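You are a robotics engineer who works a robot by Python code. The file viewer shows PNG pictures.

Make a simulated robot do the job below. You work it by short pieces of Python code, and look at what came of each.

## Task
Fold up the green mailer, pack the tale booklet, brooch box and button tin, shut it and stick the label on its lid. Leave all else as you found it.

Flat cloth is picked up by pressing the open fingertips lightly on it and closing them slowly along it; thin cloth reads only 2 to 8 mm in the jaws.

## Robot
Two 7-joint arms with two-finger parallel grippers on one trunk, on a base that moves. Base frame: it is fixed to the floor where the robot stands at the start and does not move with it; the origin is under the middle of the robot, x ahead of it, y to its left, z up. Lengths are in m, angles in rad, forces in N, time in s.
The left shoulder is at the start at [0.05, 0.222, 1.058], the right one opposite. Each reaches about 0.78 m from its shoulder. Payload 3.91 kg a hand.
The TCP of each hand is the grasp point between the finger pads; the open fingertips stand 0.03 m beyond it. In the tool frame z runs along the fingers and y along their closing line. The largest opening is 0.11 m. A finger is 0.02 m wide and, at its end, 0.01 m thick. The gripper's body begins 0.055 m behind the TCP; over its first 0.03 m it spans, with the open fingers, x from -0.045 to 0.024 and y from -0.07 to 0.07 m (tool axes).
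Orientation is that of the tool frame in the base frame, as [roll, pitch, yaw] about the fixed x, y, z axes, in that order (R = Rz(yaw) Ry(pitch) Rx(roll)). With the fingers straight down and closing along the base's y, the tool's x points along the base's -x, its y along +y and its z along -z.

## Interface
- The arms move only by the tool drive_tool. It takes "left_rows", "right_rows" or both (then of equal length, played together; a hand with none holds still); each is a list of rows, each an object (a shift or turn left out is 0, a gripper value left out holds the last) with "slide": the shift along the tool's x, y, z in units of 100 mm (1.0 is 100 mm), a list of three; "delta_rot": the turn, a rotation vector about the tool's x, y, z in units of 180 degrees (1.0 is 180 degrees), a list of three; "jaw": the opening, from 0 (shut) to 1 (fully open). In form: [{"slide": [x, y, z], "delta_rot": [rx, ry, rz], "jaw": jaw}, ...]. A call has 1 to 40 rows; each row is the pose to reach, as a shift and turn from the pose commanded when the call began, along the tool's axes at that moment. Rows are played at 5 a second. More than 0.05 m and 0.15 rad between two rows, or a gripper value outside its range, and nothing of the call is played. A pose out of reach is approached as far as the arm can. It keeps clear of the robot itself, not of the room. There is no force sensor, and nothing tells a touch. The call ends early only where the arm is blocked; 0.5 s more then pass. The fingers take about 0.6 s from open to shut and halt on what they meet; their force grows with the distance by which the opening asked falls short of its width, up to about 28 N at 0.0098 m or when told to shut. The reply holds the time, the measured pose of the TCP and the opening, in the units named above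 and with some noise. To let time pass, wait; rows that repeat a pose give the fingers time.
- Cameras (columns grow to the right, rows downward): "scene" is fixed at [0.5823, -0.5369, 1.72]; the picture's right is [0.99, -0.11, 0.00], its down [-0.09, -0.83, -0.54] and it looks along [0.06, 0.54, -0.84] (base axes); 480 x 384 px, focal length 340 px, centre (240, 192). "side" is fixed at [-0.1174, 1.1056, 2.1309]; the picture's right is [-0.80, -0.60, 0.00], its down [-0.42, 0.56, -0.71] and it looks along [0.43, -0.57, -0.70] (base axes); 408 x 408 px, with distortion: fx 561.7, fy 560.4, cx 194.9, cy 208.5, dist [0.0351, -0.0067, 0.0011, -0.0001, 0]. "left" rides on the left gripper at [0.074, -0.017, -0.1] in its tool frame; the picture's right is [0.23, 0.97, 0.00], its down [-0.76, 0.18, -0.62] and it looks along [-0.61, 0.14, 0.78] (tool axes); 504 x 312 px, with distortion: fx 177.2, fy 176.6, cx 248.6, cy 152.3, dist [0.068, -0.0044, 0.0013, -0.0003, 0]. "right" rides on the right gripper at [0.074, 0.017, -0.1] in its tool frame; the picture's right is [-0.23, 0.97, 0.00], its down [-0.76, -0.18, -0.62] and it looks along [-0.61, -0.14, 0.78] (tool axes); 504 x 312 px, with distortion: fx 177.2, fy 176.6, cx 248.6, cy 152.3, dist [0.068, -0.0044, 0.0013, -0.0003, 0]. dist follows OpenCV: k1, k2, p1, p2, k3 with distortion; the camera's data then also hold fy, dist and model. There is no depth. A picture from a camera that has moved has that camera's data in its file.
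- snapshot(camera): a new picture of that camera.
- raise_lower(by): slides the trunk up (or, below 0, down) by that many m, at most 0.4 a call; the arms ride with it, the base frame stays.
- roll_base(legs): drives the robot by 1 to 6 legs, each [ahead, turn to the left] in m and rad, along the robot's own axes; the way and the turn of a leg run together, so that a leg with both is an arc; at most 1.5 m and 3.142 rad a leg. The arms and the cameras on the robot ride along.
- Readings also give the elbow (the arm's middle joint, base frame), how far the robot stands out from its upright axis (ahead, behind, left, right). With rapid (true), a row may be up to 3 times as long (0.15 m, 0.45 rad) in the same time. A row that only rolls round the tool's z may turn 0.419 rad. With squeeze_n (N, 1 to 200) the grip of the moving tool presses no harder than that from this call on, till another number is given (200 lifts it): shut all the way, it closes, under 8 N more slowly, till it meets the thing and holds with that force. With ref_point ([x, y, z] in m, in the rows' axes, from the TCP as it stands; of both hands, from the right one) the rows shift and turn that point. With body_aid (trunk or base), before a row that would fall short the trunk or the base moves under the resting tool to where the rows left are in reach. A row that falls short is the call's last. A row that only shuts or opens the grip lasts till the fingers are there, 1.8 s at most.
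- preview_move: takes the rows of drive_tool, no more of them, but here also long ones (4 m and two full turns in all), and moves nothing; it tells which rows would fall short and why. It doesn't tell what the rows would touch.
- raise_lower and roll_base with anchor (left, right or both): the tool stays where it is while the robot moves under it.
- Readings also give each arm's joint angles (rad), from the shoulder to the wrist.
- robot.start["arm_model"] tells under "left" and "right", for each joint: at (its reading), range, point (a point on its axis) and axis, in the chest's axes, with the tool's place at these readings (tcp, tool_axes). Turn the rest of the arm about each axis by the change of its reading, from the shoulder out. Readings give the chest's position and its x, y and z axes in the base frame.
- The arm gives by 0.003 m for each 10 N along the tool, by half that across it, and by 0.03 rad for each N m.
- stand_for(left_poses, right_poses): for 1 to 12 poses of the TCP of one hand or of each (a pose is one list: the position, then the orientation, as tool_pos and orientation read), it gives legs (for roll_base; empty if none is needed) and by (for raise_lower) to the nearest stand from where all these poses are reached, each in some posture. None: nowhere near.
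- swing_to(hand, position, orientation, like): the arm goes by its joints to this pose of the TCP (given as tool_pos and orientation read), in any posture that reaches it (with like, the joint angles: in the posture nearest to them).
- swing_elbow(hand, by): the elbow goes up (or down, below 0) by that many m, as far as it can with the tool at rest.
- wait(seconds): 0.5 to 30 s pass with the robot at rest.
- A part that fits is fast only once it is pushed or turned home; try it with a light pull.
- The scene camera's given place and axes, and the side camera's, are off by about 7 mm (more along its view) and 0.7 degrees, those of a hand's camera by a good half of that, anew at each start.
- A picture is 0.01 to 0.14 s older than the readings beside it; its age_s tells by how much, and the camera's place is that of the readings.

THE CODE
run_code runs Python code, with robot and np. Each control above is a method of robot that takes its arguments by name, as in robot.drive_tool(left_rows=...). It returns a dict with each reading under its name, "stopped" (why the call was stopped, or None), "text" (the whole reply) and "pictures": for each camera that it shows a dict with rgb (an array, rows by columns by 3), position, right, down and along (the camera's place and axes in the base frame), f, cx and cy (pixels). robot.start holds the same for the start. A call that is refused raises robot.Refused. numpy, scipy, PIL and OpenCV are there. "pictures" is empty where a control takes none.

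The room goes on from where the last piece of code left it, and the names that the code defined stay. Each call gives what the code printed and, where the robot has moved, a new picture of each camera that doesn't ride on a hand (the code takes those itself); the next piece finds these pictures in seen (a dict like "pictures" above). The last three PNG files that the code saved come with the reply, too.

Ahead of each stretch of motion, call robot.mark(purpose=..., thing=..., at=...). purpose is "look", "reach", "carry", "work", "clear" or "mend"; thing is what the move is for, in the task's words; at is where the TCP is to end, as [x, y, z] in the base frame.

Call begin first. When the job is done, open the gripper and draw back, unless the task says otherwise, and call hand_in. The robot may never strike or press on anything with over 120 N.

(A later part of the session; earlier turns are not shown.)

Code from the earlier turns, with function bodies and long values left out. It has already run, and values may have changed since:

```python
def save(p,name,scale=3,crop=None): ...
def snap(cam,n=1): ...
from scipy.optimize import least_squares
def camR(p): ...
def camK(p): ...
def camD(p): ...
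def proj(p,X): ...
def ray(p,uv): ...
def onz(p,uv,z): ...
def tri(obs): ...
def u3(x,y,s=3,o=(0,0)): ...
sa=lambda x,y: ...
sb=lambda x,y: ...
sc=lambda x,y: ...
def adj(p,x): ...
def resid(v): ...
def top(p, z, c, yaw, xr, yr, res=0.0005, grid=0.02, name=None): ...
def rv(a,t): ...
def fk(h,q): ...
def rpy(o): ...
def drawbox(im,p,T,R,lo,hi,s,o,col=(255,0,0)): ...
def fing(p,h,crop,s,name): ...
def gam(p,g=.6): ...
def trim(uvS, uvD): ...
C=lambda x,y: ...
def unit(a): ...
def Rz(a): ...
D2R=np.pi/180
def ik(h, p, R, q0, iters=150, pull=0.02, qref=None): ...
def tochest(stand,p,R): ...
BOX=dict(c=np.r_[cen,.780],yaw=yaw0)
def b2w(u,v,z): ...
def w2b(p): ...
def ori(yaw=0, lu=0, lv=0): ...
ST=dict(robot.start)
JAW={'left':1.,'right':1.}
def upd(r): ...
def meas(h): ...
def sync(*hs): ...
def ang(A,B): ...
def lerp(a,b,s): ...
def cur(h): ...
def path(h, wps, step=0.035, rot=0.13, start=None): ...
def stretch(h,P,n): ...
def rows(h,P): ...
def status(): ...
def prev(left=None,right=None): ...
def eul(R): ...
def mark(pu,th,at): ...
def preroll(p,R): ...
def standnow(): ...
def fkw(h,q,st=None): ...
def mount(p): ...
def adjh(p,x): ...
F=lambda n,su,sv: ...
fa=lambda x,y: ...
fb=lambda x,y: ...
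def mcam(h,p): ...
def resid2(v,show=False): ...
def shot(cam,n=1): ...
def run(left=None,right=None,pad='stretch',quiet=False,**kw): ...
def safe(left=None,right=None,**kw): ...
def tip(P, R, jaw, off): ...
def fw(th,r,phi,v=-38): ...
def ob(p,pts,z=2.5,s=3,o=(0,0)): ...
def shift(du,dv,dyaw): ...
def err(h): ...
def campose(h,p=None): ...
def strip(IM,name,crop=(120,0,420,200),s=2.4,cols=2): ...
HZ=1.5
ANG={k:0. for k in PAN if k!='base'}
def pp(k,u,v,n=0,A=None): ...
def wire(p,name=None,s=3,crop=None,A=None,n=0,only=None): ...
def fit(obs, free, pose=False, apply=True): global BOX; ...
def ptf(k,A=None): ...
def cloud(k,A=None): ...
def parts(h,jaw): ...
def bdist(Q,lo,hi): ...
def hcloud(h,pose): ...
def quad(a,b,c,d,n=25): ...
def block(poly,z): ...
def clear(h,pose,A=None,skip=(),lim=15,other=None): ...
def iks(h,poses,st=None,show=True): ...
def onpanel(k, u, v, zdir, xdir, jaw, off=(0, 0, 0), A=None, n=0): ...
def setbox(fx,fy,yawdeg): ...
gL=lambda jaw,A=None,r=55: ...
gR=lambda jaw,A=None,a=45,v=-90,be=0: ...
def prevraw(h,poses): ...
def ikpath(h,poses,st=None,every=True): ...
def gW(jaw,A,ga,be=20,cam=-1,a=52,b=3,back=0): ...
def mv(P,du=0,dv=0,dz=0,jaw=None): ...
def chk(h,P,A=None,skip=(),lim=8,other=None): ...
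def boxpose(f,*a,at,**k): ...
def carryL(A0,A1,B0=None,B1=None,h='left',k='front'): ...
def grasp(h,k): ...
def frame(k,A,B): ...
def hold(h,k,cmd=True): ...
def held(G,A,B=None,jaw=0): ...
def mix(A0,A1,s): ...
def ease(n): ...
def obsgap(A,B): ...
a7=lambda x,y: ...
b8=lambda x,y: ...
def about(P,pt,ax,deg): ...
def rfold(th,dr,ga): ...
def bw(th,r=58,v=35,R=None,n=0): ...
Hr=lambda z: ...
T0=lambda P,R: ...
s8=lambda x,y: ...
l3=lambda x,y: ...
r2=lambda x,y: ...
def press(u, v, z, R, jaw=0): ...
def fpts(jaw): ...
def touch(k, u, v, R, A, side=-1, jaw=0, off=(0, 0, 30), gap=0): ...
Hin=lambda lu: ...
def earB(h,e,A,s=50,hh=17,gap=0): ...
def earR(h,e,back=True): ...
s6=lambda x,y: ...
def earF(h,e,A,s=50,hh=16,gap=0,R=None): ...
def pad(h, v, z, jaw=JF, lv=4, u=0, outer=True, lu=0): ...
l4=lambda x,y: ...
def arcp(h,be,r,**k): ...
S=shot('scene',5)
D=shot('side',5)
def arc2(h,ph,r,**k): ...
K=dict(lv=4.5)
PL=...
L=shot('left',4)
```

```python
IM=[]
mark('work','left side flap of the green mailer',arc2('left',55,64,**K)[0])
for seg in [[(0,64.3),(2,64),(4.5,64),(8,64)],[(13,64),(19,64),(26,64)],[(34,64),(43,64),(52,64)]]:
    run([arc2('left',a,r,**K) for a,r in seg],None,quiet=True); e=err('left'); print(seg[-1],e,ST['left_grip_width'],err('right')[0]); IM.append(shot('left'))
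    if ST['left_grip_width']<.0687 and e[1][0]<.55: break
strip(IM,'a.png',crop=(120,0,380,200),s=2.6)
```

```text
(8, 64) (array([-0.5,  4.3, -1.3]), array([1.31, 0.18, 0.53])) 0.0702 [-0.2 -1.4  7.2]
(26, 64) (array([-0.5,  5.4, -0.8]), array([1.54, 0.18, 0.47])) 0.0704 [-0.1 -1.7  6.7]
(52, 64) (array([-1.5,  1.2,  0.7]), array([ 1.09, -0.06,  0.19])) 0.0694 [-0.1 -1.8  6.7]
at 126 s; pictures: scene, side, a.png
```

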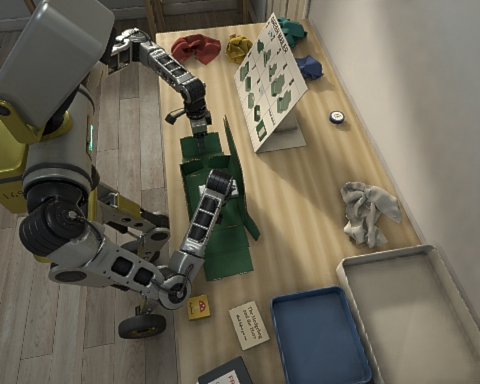

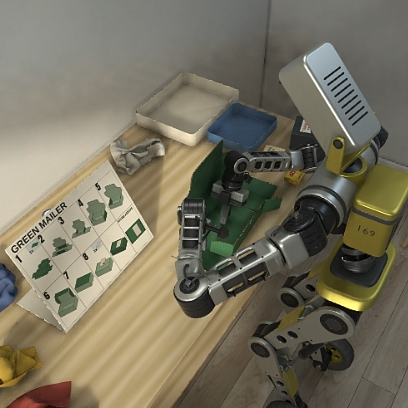

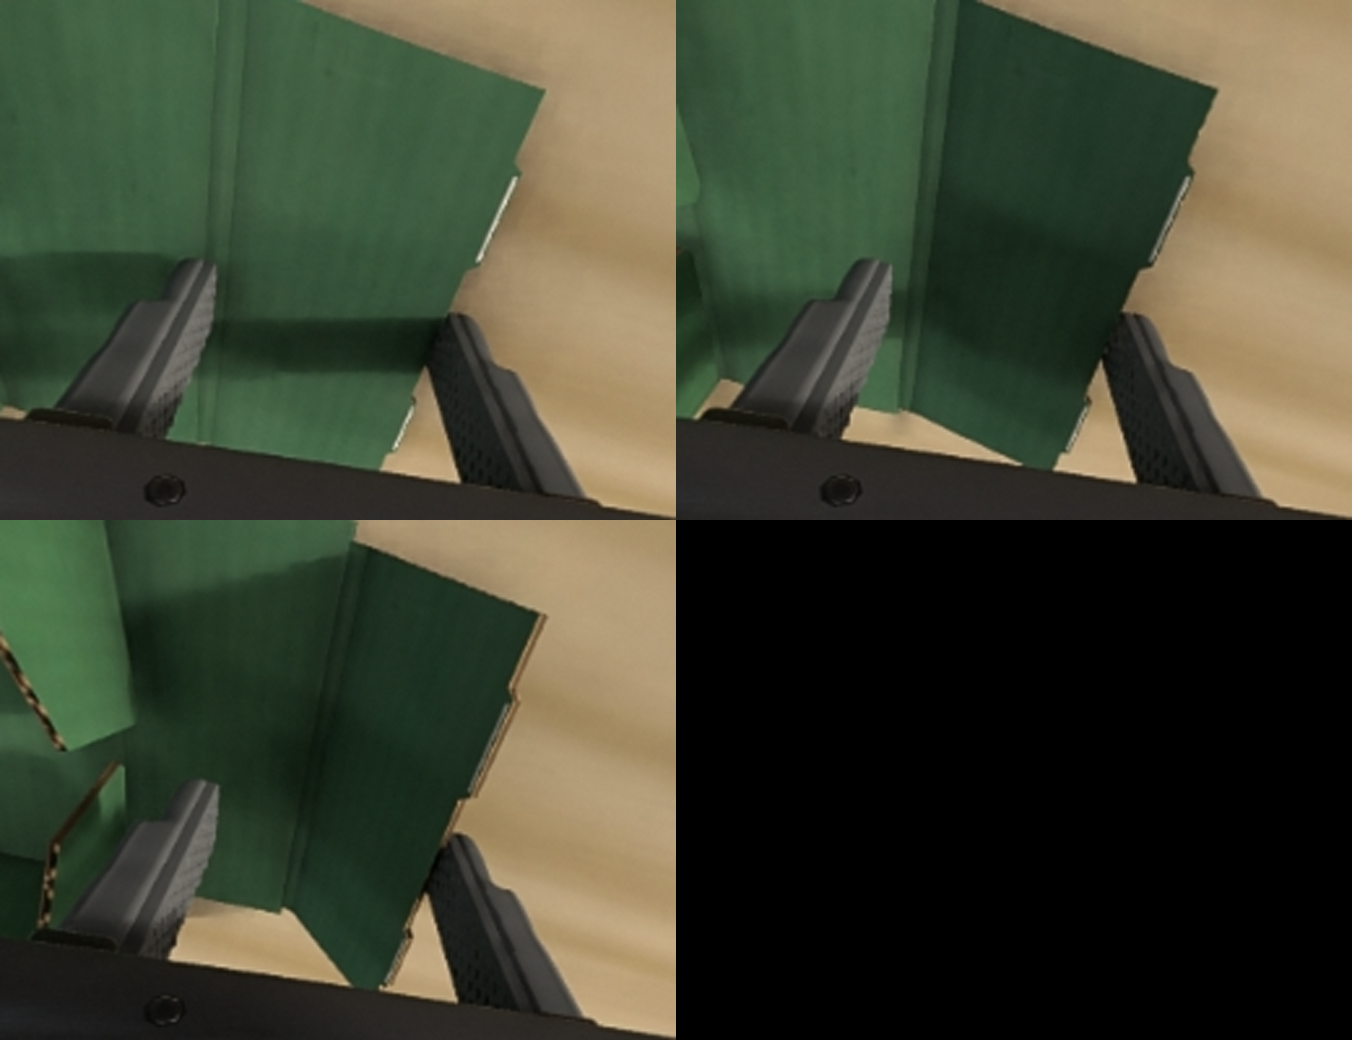

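```python
PL=[pad('left',v,z,jaw=j/110,**K) for v,z,j in [(220,53,62),(209,58,55),(197,67,48),(184,80,46),(171,94,46),(157,106,46)]]
mark('work','left side flap of the green mailer',PL[-1][0])
safe(PL,None)
L=shot('left',2); S=shot('scene',2); D=shot('side',2)
At=dict(ANG,sideL=50,stripL=22,inL=22)
wire(L,'b.png',2,A=At); wire(S,'a.png',8,(160,100,270,210),A=At)
```

```text
left box [ -1.1 135.9 137.7] err [-1.1 -0.6 -0. ] rot [ 0.2 -0.3  0.4] w 0.0462 q [ 1.17  0.78 -1.24  2.11  1.37 -1.68  1.3 ]
right box [ 15.1 -22.7  35. ] err [-0.1 -1.8  6.7] rot [-0.1  0.1  0.1] w 0.0 q [ 0.6   0.34 -0.88  1.8   0.9  -1.62 -0.57]
t 128.2 base [0.1924, 0.0076, 0.097] chest [0.192, 0.0082, 1.1407]
at 128 s; pictures: scene, side, b.png, a.png
```

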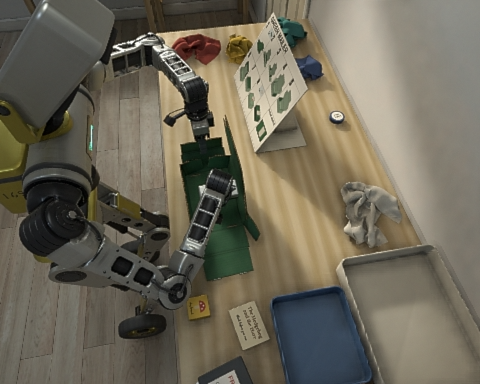

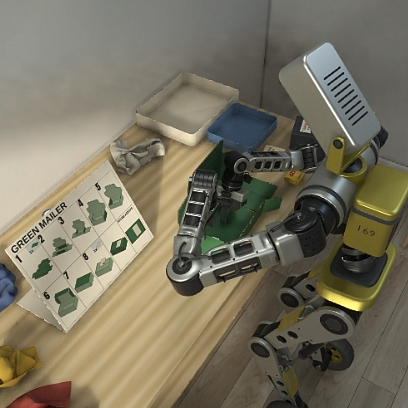

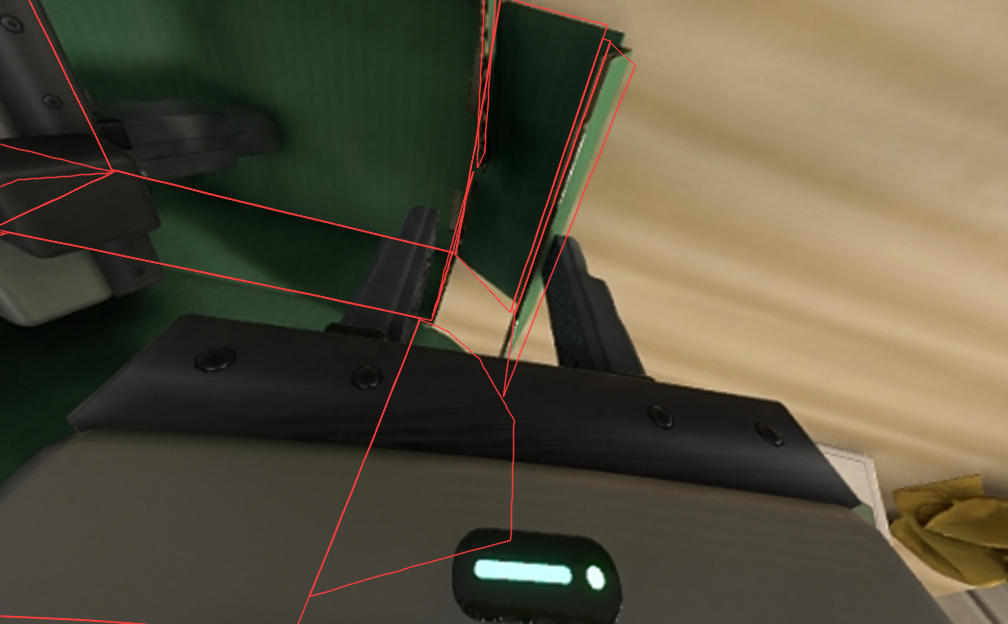

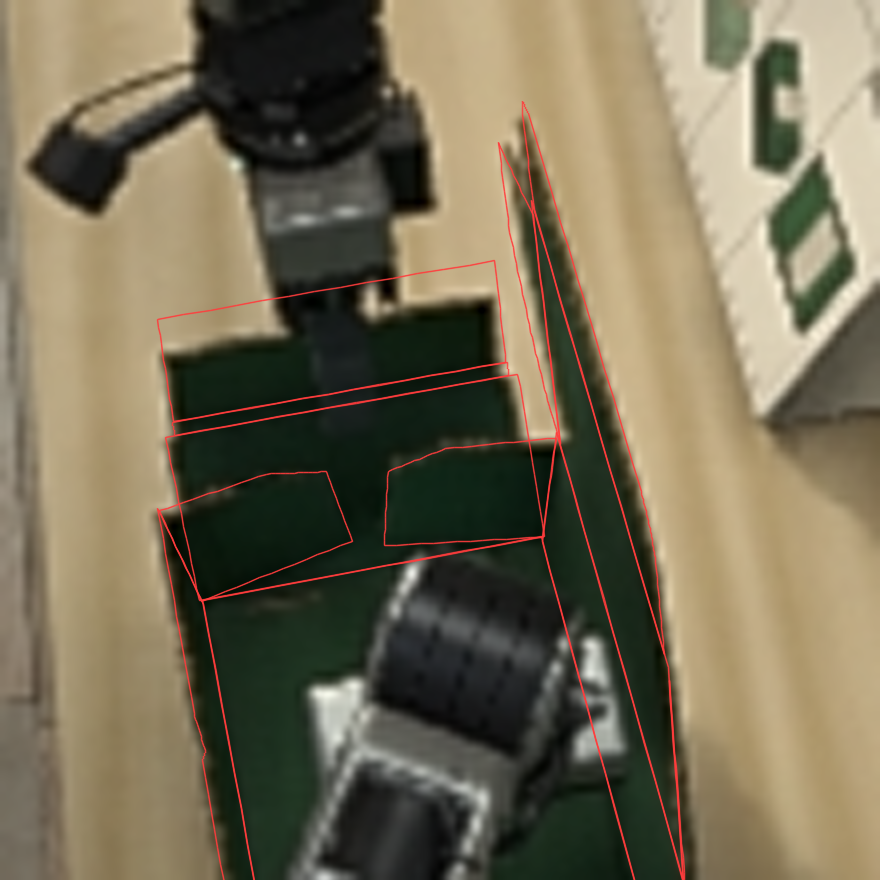

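```python
def fitside(obs,sd='L',pose=False):
    global BOX
    def f(x):
        A=dict(ANG,**{'side'+sd:x[0],'strip'+sd:x[1]/2,'in'+sd:x[1]/2}); r=[]
        for o in obs:
            p,uv,k=o[:3]; a=b2w(*pp(k,*o[3],A=A))
            if len(o)==4: r+=list(proj(p,a)[0]-uv)
            else:
                b=b2w(*pp(k,*o[4],A=A)); nn=unit(np.cross(a-p['position'],b-p['position'])); r.append(ray(p,uv)[0]@nn*p['f'])
        return np.array(r)
    s=least_squares(f,[ANG['side'+sd]+1,ANG['strip'+sd]*2+1]); x=s.x
    ANG.update({'side'+sd:x[0],'strip'+sd:x[1]/2,'in'+sd:x[1]/2}); print(np.round(x,1),np.round(s.fun,1))
def tipon(h,k,outer=True):
    sg=1 if h=='left' else -1; p,R=meas(h); t,Rk=frame(k,ANG,BOX)
    P=p+R@np.array([0,sg*(1 if outer else -1)*ST[h+'_grip_width']/2,.03]); Q=(P-t)@Rk*1000
    print('tip',np.round(w2b(P),1),'d %.1f n %.1f'%(abs(Q[1])-193,Q[2]-HZ))
s8=lambda x,y:u3(x,y,8,(160,100))
shift(0,-1,0)
ANG.update(sideL=40,stripL=30,inL=30)
fitside([(L,r2(625,33),'sideL',(-75,186.3)),(L,r2(513,303),'sideL',(75,186.3)),(L,r2(610,62),'inL',(-67.7,261.2)),(S,s8(165,357),'inL',(-67.7,261.2)),(S,s8(490,302),'inL',(67.7,261.2))])
tipon('left','inL'); wire(L,'b.png',4,(170,0,380,190))
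```

```text
[39.8 64.5] [-1.7 -1.4  4.4  1.6  0.3 -2.7 -0.3 -1.5  0.9 -2. ]
tip [ -1.  157.7 106.1] d 54.4 n 0.7
at 128 s; pictures: b.png
```

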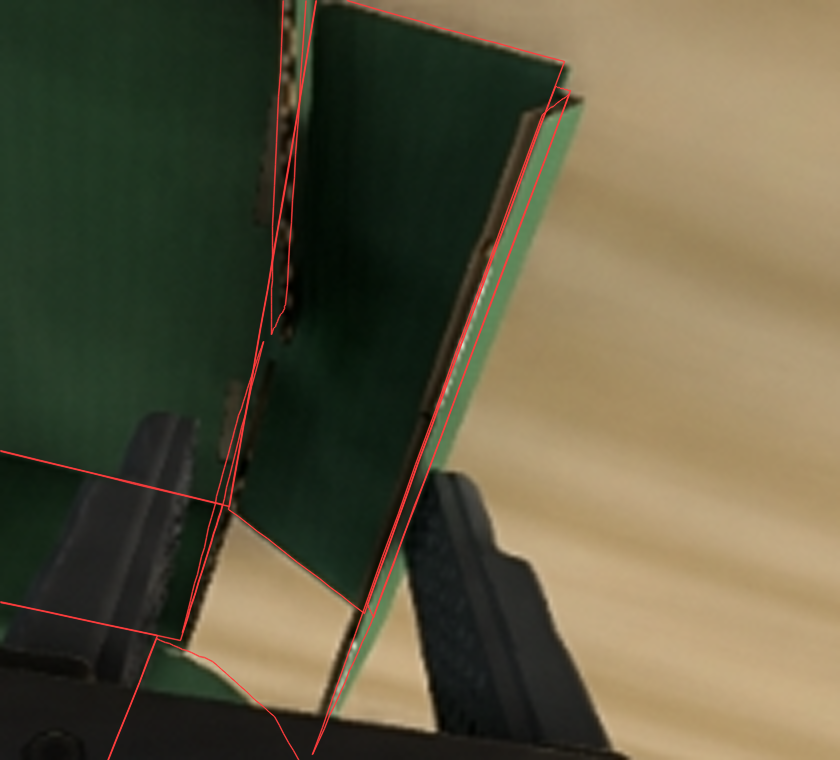

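```python
def sA(sd,t1,ph,A=None): return dict(A or ANG,**{'side'+sd:t1,'strip'+sd:ph/2,'in'+sd:ph/2})
def onin(h,t1,ph,d,op,lv,outer=True,n=0,u=0):
    sd='L' if h=='left' else 'R'; sg=1 if h=='left' else -1
    P=pp('in'+sd,u,sg*(193+d),-1.5-n,sA(sd,t1,ph)); return pad(h,sg*P[1],P[2],jaw=op/110,lv=lv,u=u,outer=outer)
seq=[(49,63,40,5),(58,61,33,6),(67,60,27,7),(75,60,24,8),(82,62,24,9),(87,68,24,10),(89,77,24,11),(89,86,24,12),(89,95,24,12)]
PL=[onin('left',a,b,53,op,lv) for a,b,op,lv in seq]
for x,(a,b,op,lv) in zip(PL,seq): print(np.round(w2b(x[0])),clear('left',x,sA('L',a,b),skip=('inL',),lim=20,other=cur('right')))
mark('work','left side wall of the green mailer',PL[-1][0])
safe(PL,None)
ANG.update(sA('L',89,95)); ANG.update(eFL=90,eBL=90)
L=shot('left',2); S=shot('scene',2); R_=shot('right',2)
wire(L,'b.png',2); wire(S,'a.png',8,(160,100,270,210)); wire(R_,'c.png',4,(180,110,420,230))
```

```text
[  0. 127. 143.] []
[  0. 115. 147.] []
[  0. 102. 148.] []
[  0.  88. 147.] []
[ -0.  73. 142.] []
[  0.  61. 134.] []
[ -0.  55. 124.] []
[ -0.  54. 116.] []
[  0.  53. 107.] []
left box [ -1.6  51.8 105.3] err [-1.6 -1.1 -1.7] rot [0.3 0.  0.1] w 0.0242 q [ 1.12  0.57 -1.3   2.    1.27 -1.54  1.38]
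right box [ 15.1 -21.7  35. ] err [-0.1 -1.8  6.7] rot [-0.1  0.1  0.1] w 0.0 q [ 0.61  0.34 -0.88  1.81  0.9  -1.62 -0.57]
t 130.4 base [0.1924, 0.0076, 0.097] chest [0.1908, 0.0095, 1.1394]
at 130 s; pictures: scene, side, b.png, a.png, c.png
```

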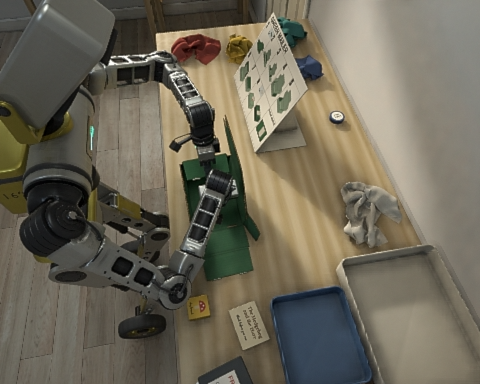

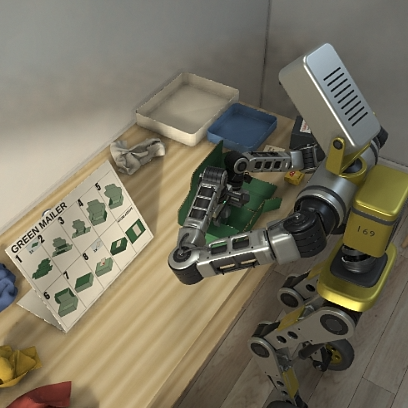

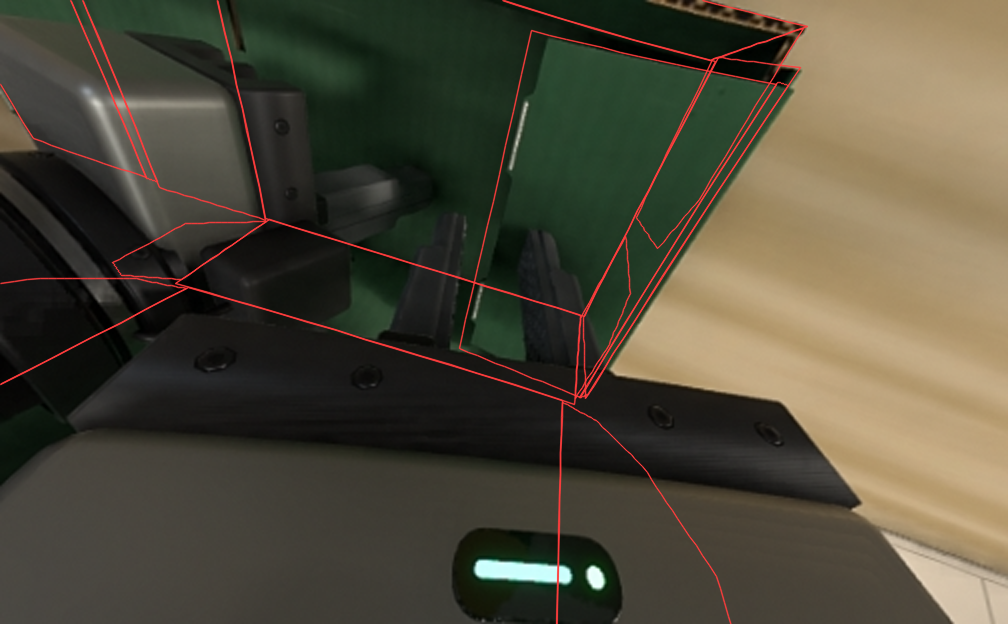

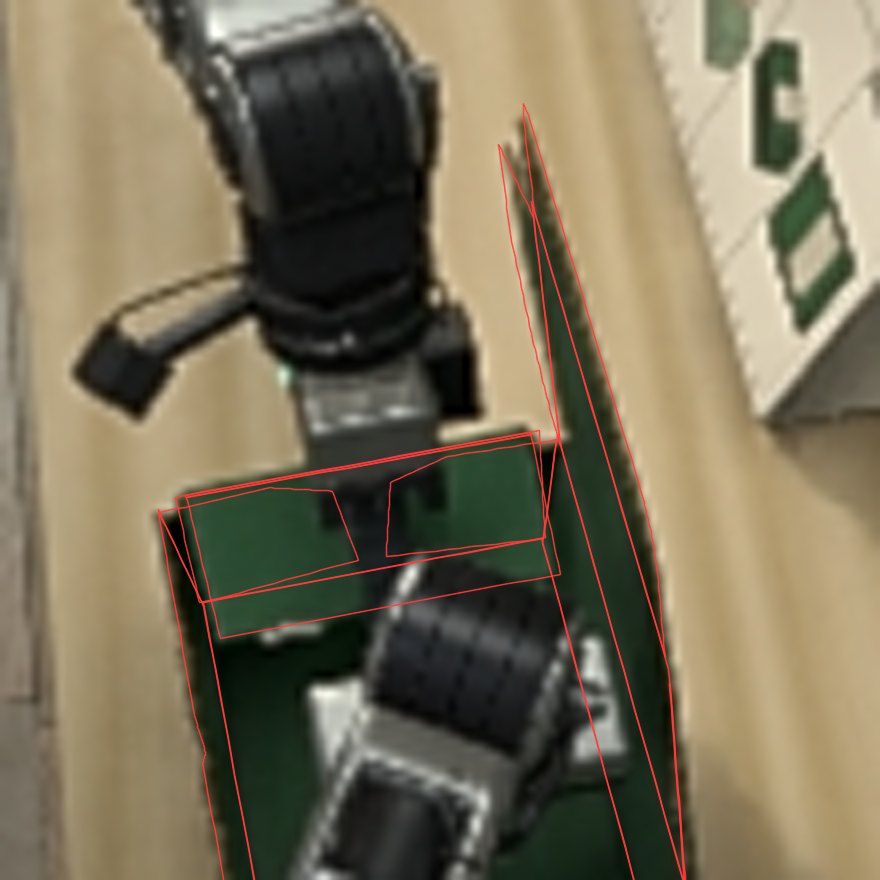

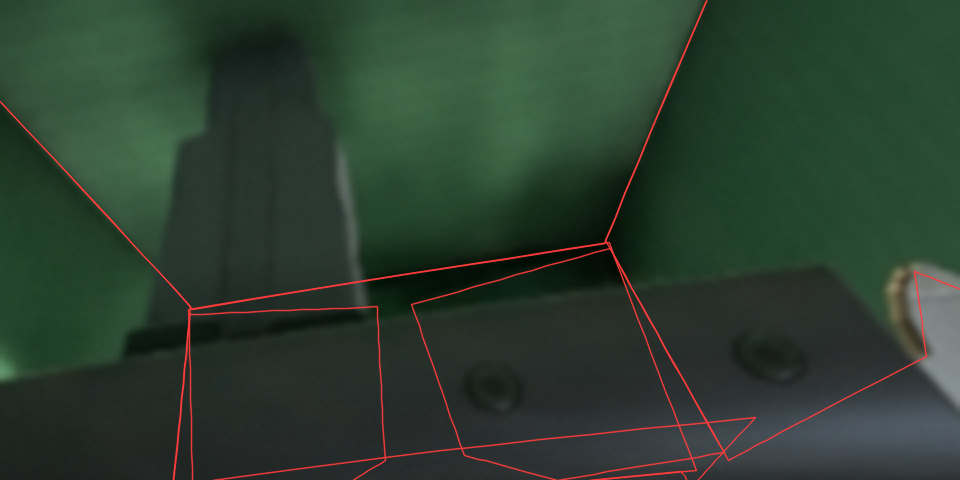

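```python
L=shot('left',4)
save(L,'b.png',5,(200,0,410,200))
fitside([(L,r2(547,39),'inL',(-67.7,261.2)),(L,r2(797,70),'sideL',(-75,186.3)),(L,r2(497,230),'inL',(-60,261.2),(60,261.2)),(L,r2(470,335),'inL',(-60,261.2),(60,261.2)),(S,s8(220,642),'inL',(-67.7,261.2))])
tipon('left','inL')
print(np.round(w2b(onz(L,[r2(547,39),r2(510,180),r2(485,270),r2(468,340),r2(795,88),r2(610,372)],.7798+.075)),1))
```

```text
[ 89.2 110.6] [-0.2 -2.4  1.1 -1.6  0.2  0.4  0.6  2.2]
tip [-1.6 57.6 73.5] d 51.0 n -14.9
[[-67.   48.6  75. ]
 [-26.1  48.1  75. ]
 [ 14.2  47.2  75. ]
 [ 57.6  47.4  75. ]
 [-70.7 117.4  75. ]
 [ 49.7 118.9  75. ]]
at 130 s; pictures: b.png
```

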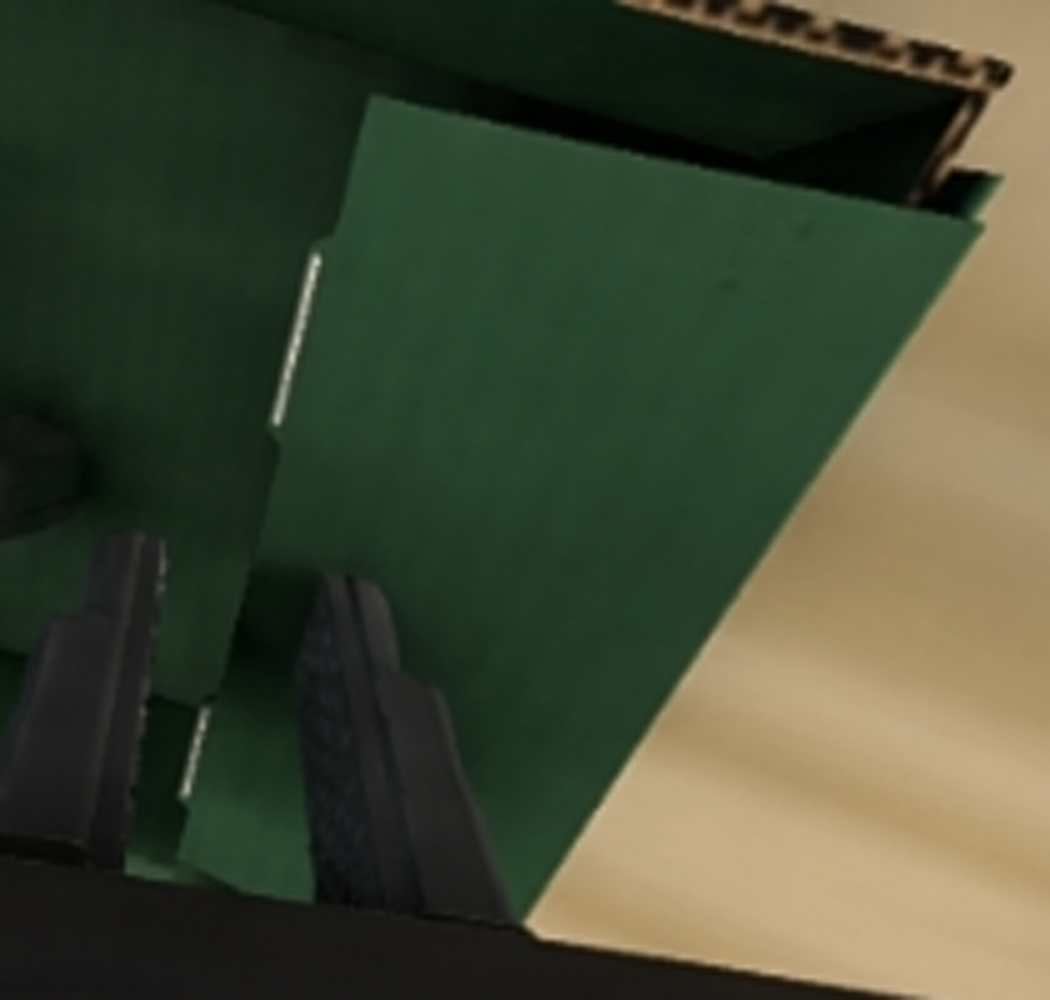

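```python
def lagjaw(h,P,k=1):
    J=[JAW[h]]*k+[x[2] for x in P]; Q=P+[P[-1]]*k
    return [(x[0],x[1],j) for x,j in zip(Q,J)]
def pv(h,v,z,op,lv=0,outer=True): return pad(h,v,z,jaw=op/110,lv=lv,outer=outer)
PL=[pv('left',59,75,16,11),pv('left',59,75,8,9),pv('left',59,75,1,6),pv('left',59,78,1,3),pv('left',59,83,1,0),pv('left',58.5,87.5,1,0,False)]
PL+=[pv('left',58.5,88,op,0,False) for op in (12,25,39,53,67)]
PL=lagjaw('left',PL)
for x in PL: 
    c=clear('left',x,ANG,skip=('inL','stripL','sideL','eFL','eBL'),lim=15,other=cur('right'))
    if c: print(c)
mark('work','left side wall of the green mailer',PL[-1][0])
safe(PL,None)
ANG.update(sA('L',89,84))
L=shot('left',2)
wire(L,'b.png',2,n=-1.5); tipon('left','inL',False)
```

```text
left box [ -1.1  90.3 117.3] err [-1.1 -1.7 -0.7] rot [ 0.3 -0.3  0.2] w 0.0667 q [ 1.2   0.58 -1.34  2.01  1.29 -1.73  1.41]
right box [ 15.2 -21.6  35. ] err [-0.1 -1.7  6.7] rot [-0.1  0.1  0.1] w 0.0 q [ 0.61  0.34 -0.88  1.81  0.9  -1.62 -0.57]
t 132.9 base [0.1924, 0.0076, 0.097] chest [0.1908, 0.0094, 1.1394]
tip [-0.8 57.1 87.1] d 55.5 n -2.6
at 133 s; pictures: scene, side, b.png
```

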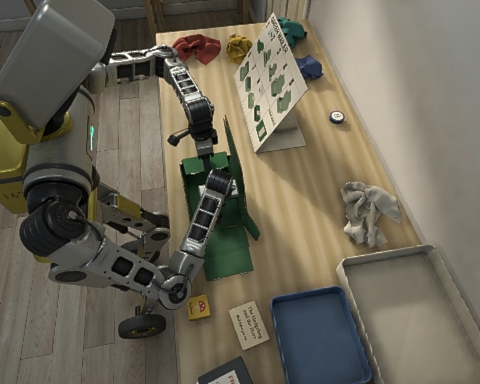

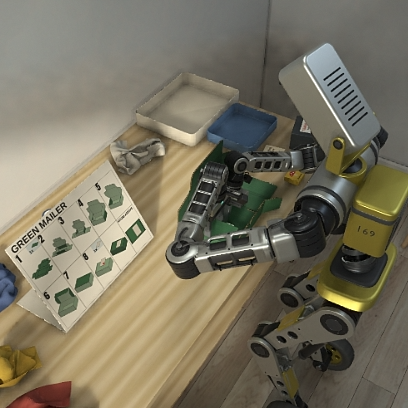

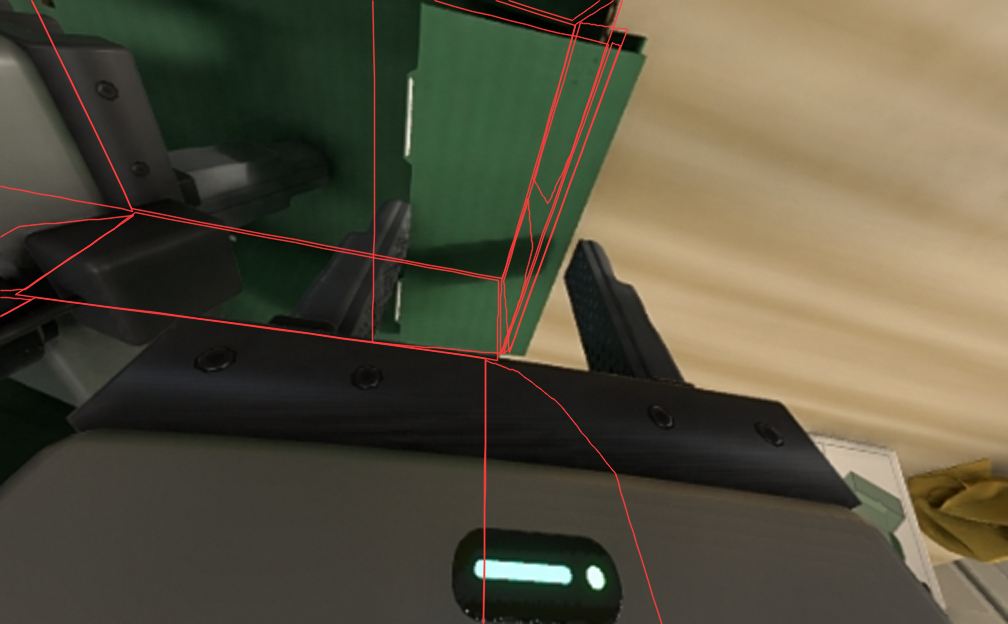

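```python
L=shot('left',4); S=shot('scene',4); D=shot('side',4); R_=shot('right',3)
save(L,'b.png',6,(160,0,340,190)); save(S,'a.png',12,(170,135,245,195)); save(D,'c.png',12,(170,190,250,265))
```

```text
at 133 s; pictures: b.png, a.png, c.png
```

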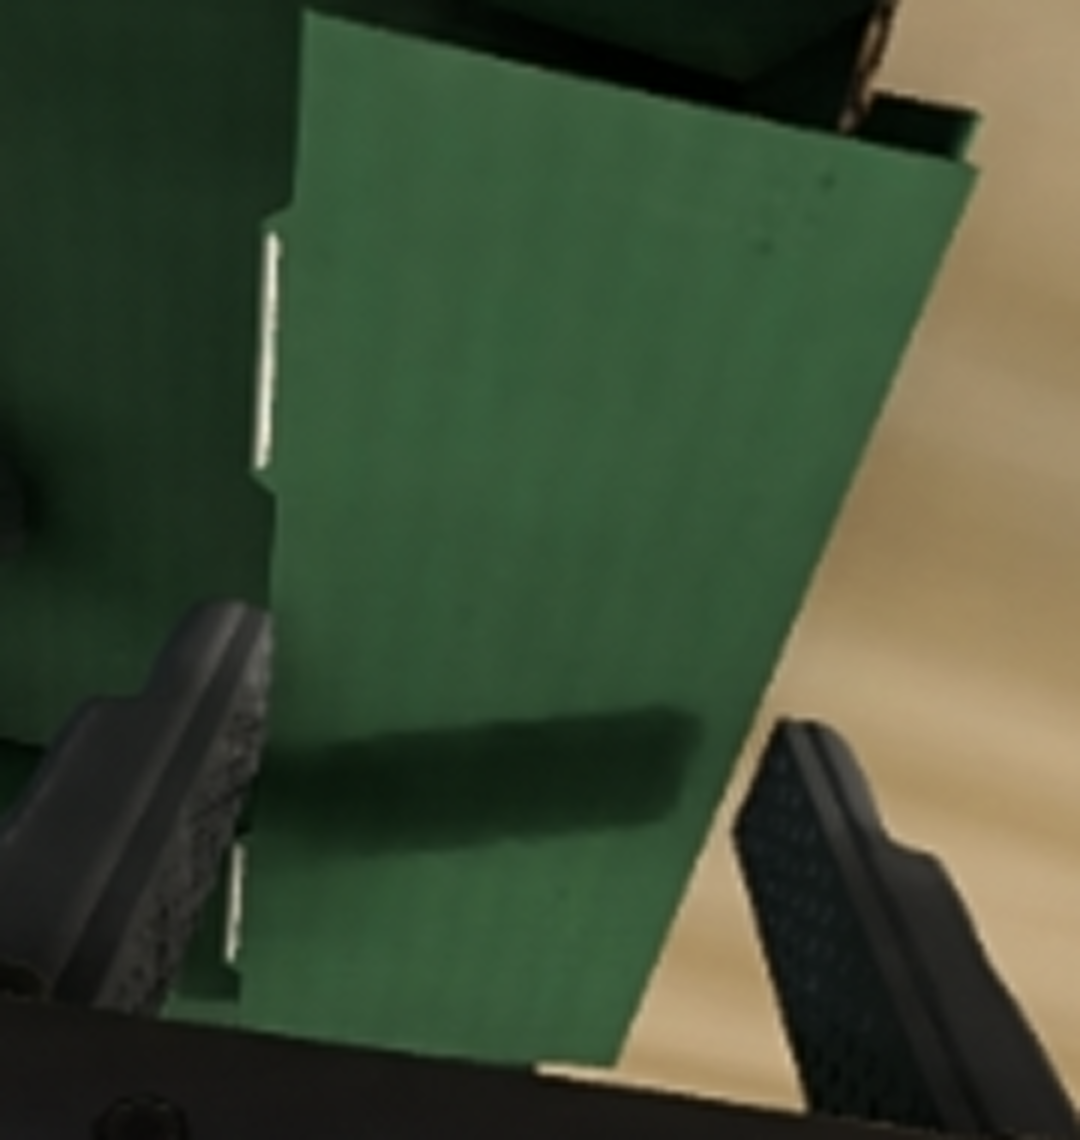

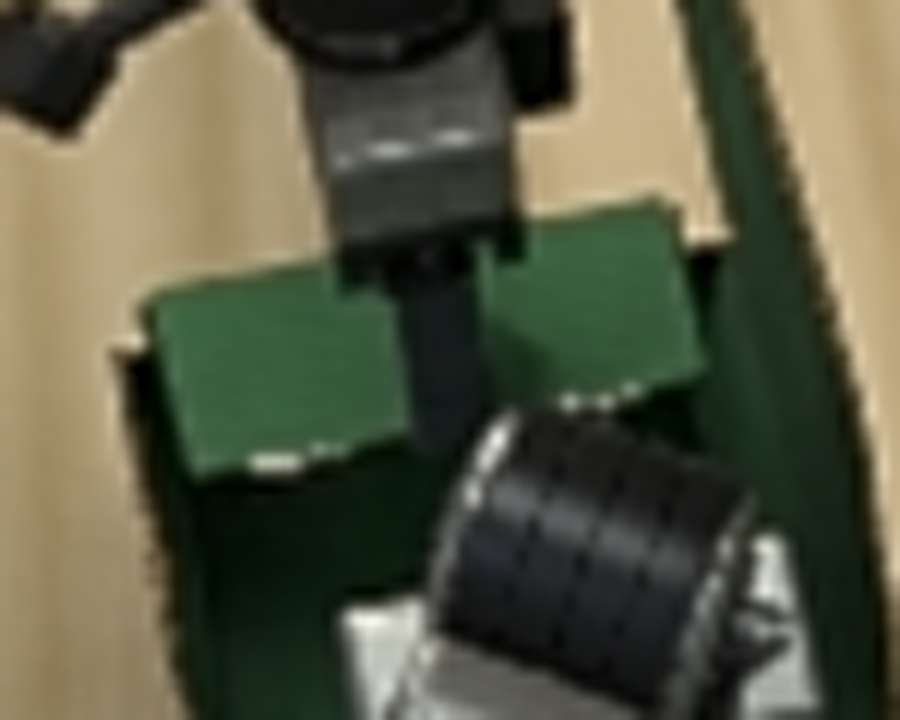

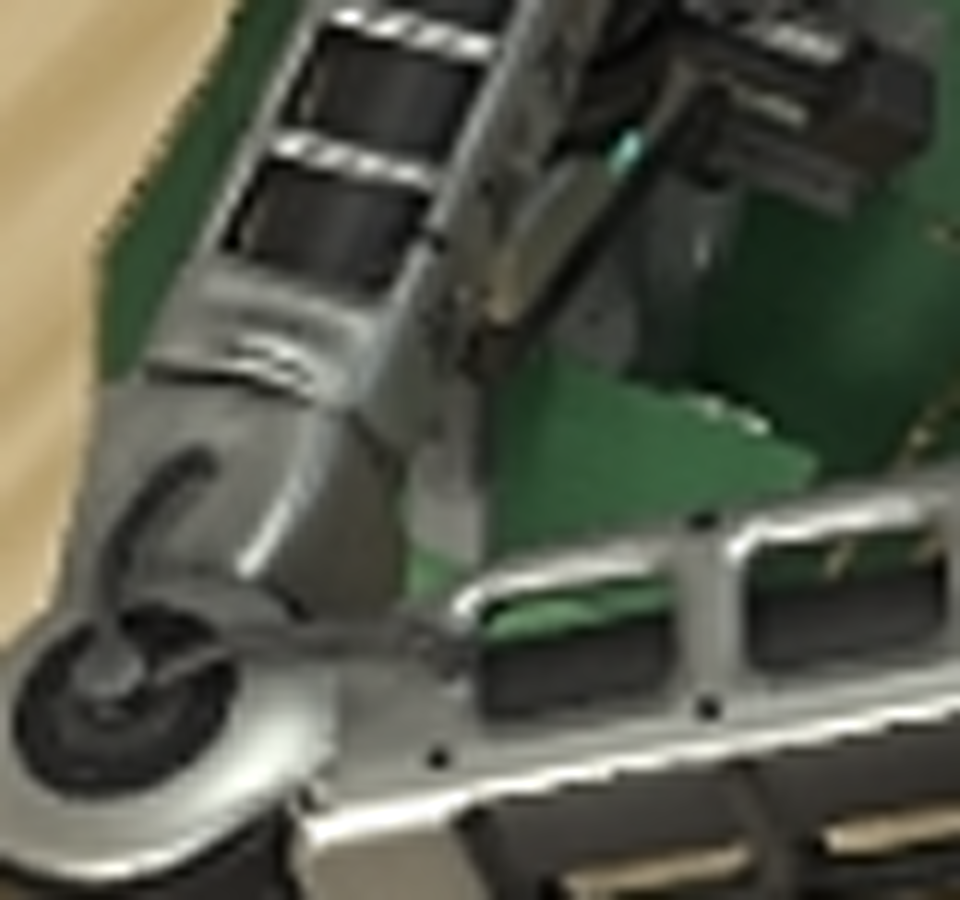

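```python
l6=lambda x,y:u3(x,y,6,(160,0)); s12=lambda x,y:u3(x,y,12,(170,135)); d12=lambda x,y:u3(x,y,12,(170,190))
for o in ([(L,l6(305,10)),(S,s12(195,478)),(D,d12(820,465))],[(L,l6(240,1000)),(S,s12(705,378))],[(L,l6(266,350)),(S,s12(297,460)),(D,d12(725,412))],[(L,l6(978,170)),(S,s12(157,298))],[(L,l6(614,1067)),(S,s12(662,200))]):
    X=tri(o); X=X[0] if isinstance(X,tuple) else X; print(np.round(w2b(X),1))
for z in (80,84,88): print(z,np.round(w2b(onz(L,[l6(305,10),l6(240,1000),l6(978,170),l6(614,1067),l6(272,615),l6(262,765),l6(778,718),l6(735,830)],.7798+z/1000))[:,:2],1).tolist())
```

```text
[-67.9  55.7  82.9]
[66.3 57.1 81. ]
[-40.3  53.8  86. ]
[-70.  128.9  67.4]
[ 69.7 124.5  77.6]
80 [[-66.9, 55.8], [66.1, 56.3], [-70.1, 124.4], [68.7, 124.9], [-6.1, 56.5], [17.4, 56.7], [-6.6, 128.0], [13.1, 128.7]]
84 [[-67.0, 56.4], [62.1, 56.9], [-70.1, 123.0], [64.7, 123.5], [-8.0, 57.0], [14.8, 57.2], [-8.5, 126.5], [10.7, 127.1]]
88 [[-67.1, 56.9], [58.1, 57.5], [-70.1, 121.5], [60.6, 122.0], [-9.9, 57.6], [12.3, 57.8], [-10.3, 124.9], [8.2, 125.6]]
at 133 s; pictures: none, as the robot has not moved
```

```python
a=ob(L,[(275,232),(262,467),(238,848),(231,962)],87,6,(160,0)); print(a)
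PL=[pv('left',58.5,88,71,0,False),pv('left',58.5,87.5,75,0,False),pv('left',58.5,87,79,1,False),pv('left',58.5,86,79,5,False),pv('left',58.5,84.5,79,9,False),pv('left',58.5,82,79,13,False)]
PL=lagjaw('left',PL)[:-1]
mark('work','left side wall of the green mailer',PL[-1][0])
safe(PL,None)
L=shot('left',2)
save(L,'b.png',4,(130,0,380,200))
```

```text
[[-49.9  55.1  87. ]
 [-27.   55.1  87. ]
 [ 28.   55.2  87. ]
 [ 50.9  55.4  87. ]]
left box [ -0.7 105.7 110.6] err [-0.7  1.9  8.3] rot [ 1.9 -0.1  0.3] w 0.0801 q [ 1.09  0.74 -1.25  2.08  1.31 -1.53  1.29]
right box [ 15.1 -21.6  35. ] err [-0.2 -1.7  6.7] rot [-0.1 -0.  -0.1] w 0.0 q [ 0.61  0.34 -0.88  1.8   0.9  -1.62 -0.57]
t 134.5 base [0.1923, 0.0077, 0.097] chest [0.1906, 0.0085, 1.1393]
at 135 s; pictures: scene, side, b.png
```

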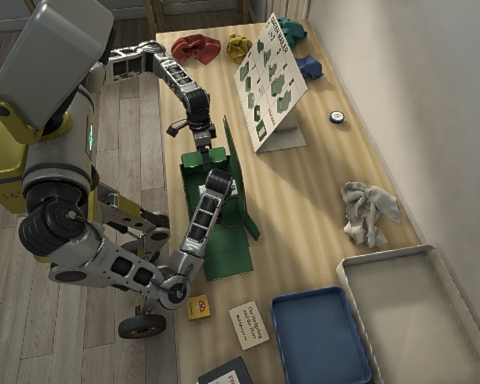

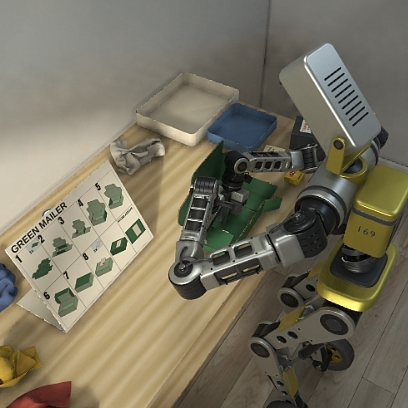

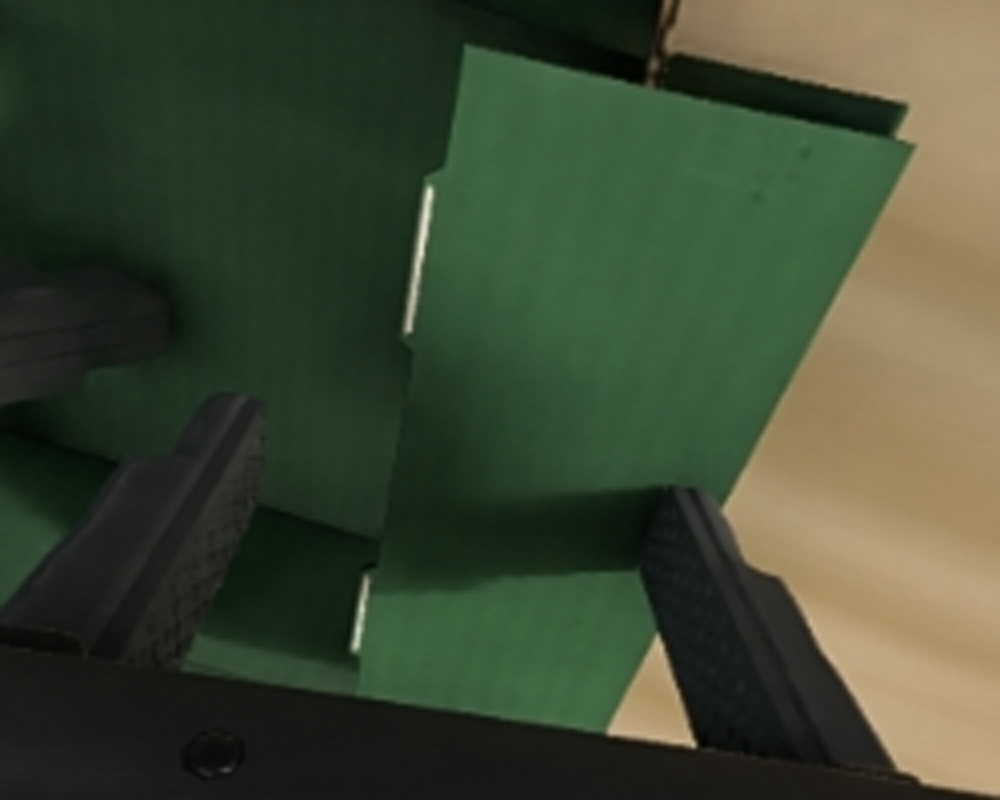

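```python
L=shot('left',4); S=shot('scene',4)
l4=lambda x,y:u3(x,y,4,(130,0))
ANG.update(sA('L',65,90))
fitside([(L,l4(465,45),'inL',(-66.4,261.2)),(L,l4(908,104),'sideL',(-75,186.3)),(L,l4(914,146),'inL',(-70.5,193)),(L,l4(430,187),'inL',(-50.4,263.5)),(L,l4(408,333),'inL',(-27.5,263.5)),(L,l4(366,575),'inL',(27.5,263.5)),(L,l4(357,652),'inL',(50.4,263.5)),(L,l4(608,733),'inL',(-70.5,193),(70.5,193))])
tipon('left','inL'); tipon('left','inL',False)
print(np.round(pp('inL',0,261.2,-1.5),1),np.round(pp('inL',0,193,-1.5),1),np.round(pp('sideL',0,186.3,-1.5),1))
wire(L,'b.png',4,(130,0,380,200),n=-1.5); wire(S,'a.png',12,(170,125,245,195))
```

```text
[ 56.5 110.6] [-0.2  2.7  5.7  1.5 -1.6 -0.4 -0.6 -0.8 -1.   0.  -0.4  0.6 -1.3 -0.4 -1.8]
tip [ -0.8 139.2  73.5] d 13.7 n -3.3
tip [-0.4 60.6 88.9] d 93.8 n -0.7
[ 0.  85.7 83.9] [  0.  152.2  68.6] [  0.  155.6  60.1]
at 135 s; pictures: b.png, a.png
```

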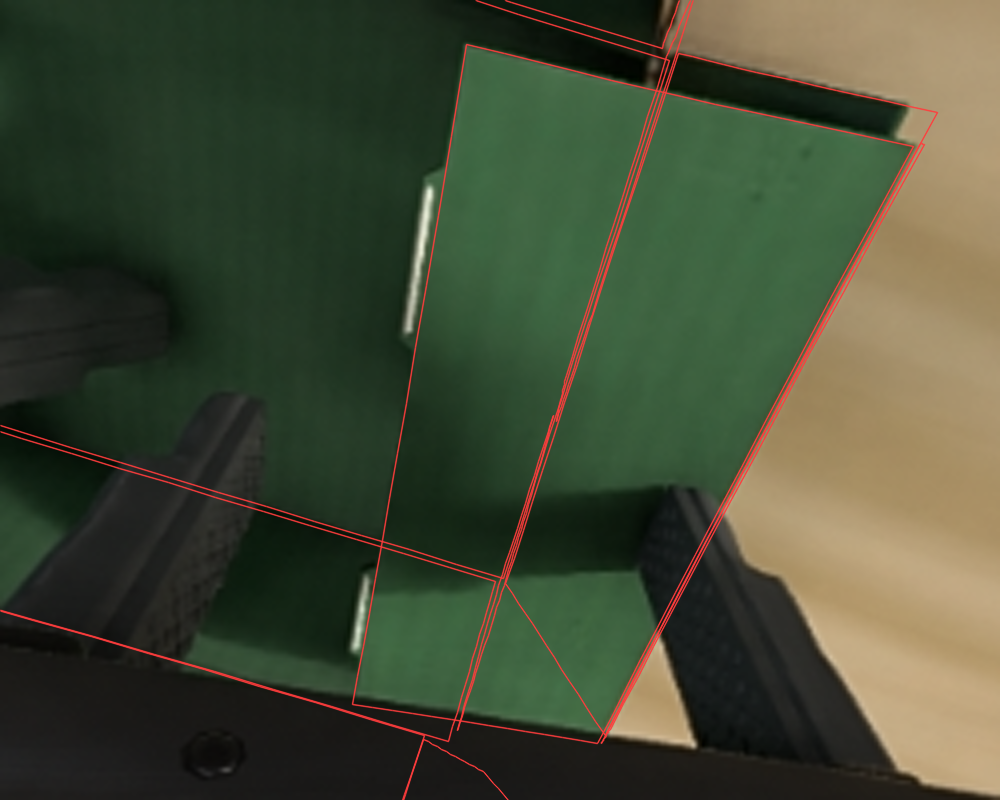

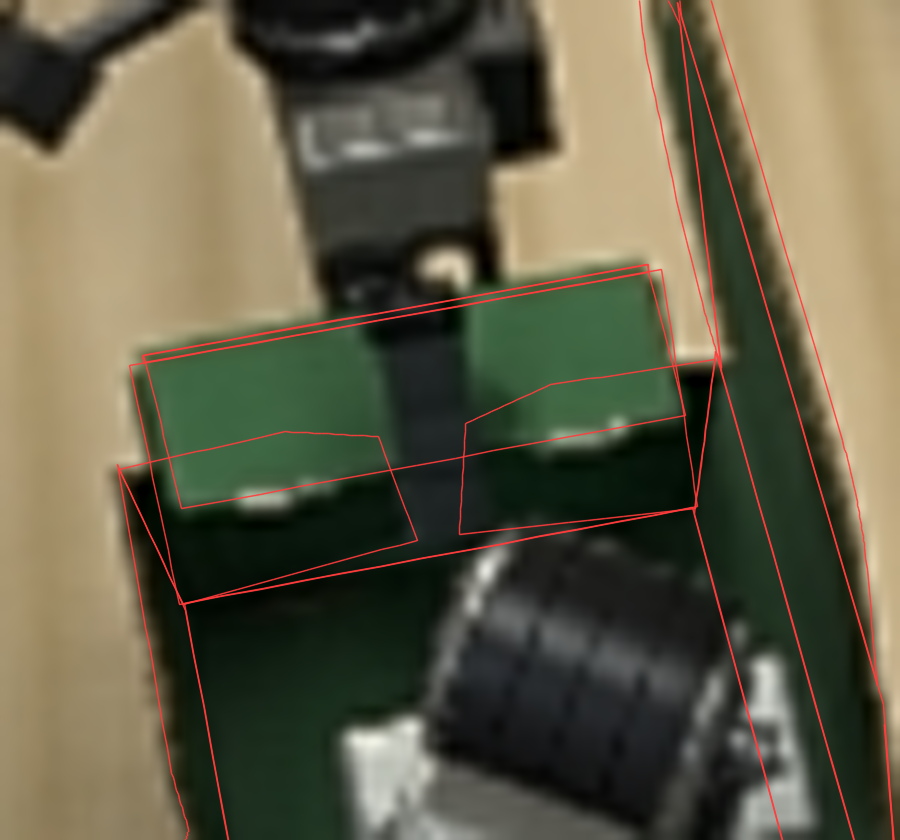

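```python
PL=[pv('left',v,z,op,lv) for v,z,op,lv in [(141,72,79,14),(150,83,79,17),(165,98,75,21),(186,112,66,25),(212,121,56,28),(238,120,48,28)]]
mark('mend','left side flap of the green mailer',PL[-1][0])
safe(PL,None)
ANG.update(sA('L',45,45))
L=shot('left',3); S=shot('scene',3)
wire(L,'b.png',3,(100,0,400,200)); wire(S,'a.png',10,(165,115,255,195))
```

```text
left box [ -3.  231.2 156.2] err [-3.   0.4 -1.6] rot [ 0.2 -0.2  0.1] w 0.0481 q [ 0.97  1.3  -1.02  2.1   1.78 -1.28  0.74]
right box [ 15.3 -21.6  35. ] err [-0.  -1.7  6.7] rot [-0.2  0.1  0. ] w 0.0 q [ 0.61  0.34 -0.88  1.81  0.9  -1.62 -0.56]
t 136.1 base [0.1924, 0.0076, 0.097] chest [0.1902, 0.0096, 1.1383]
at 136 s; pictures: scene, side, b.png, a.png
```

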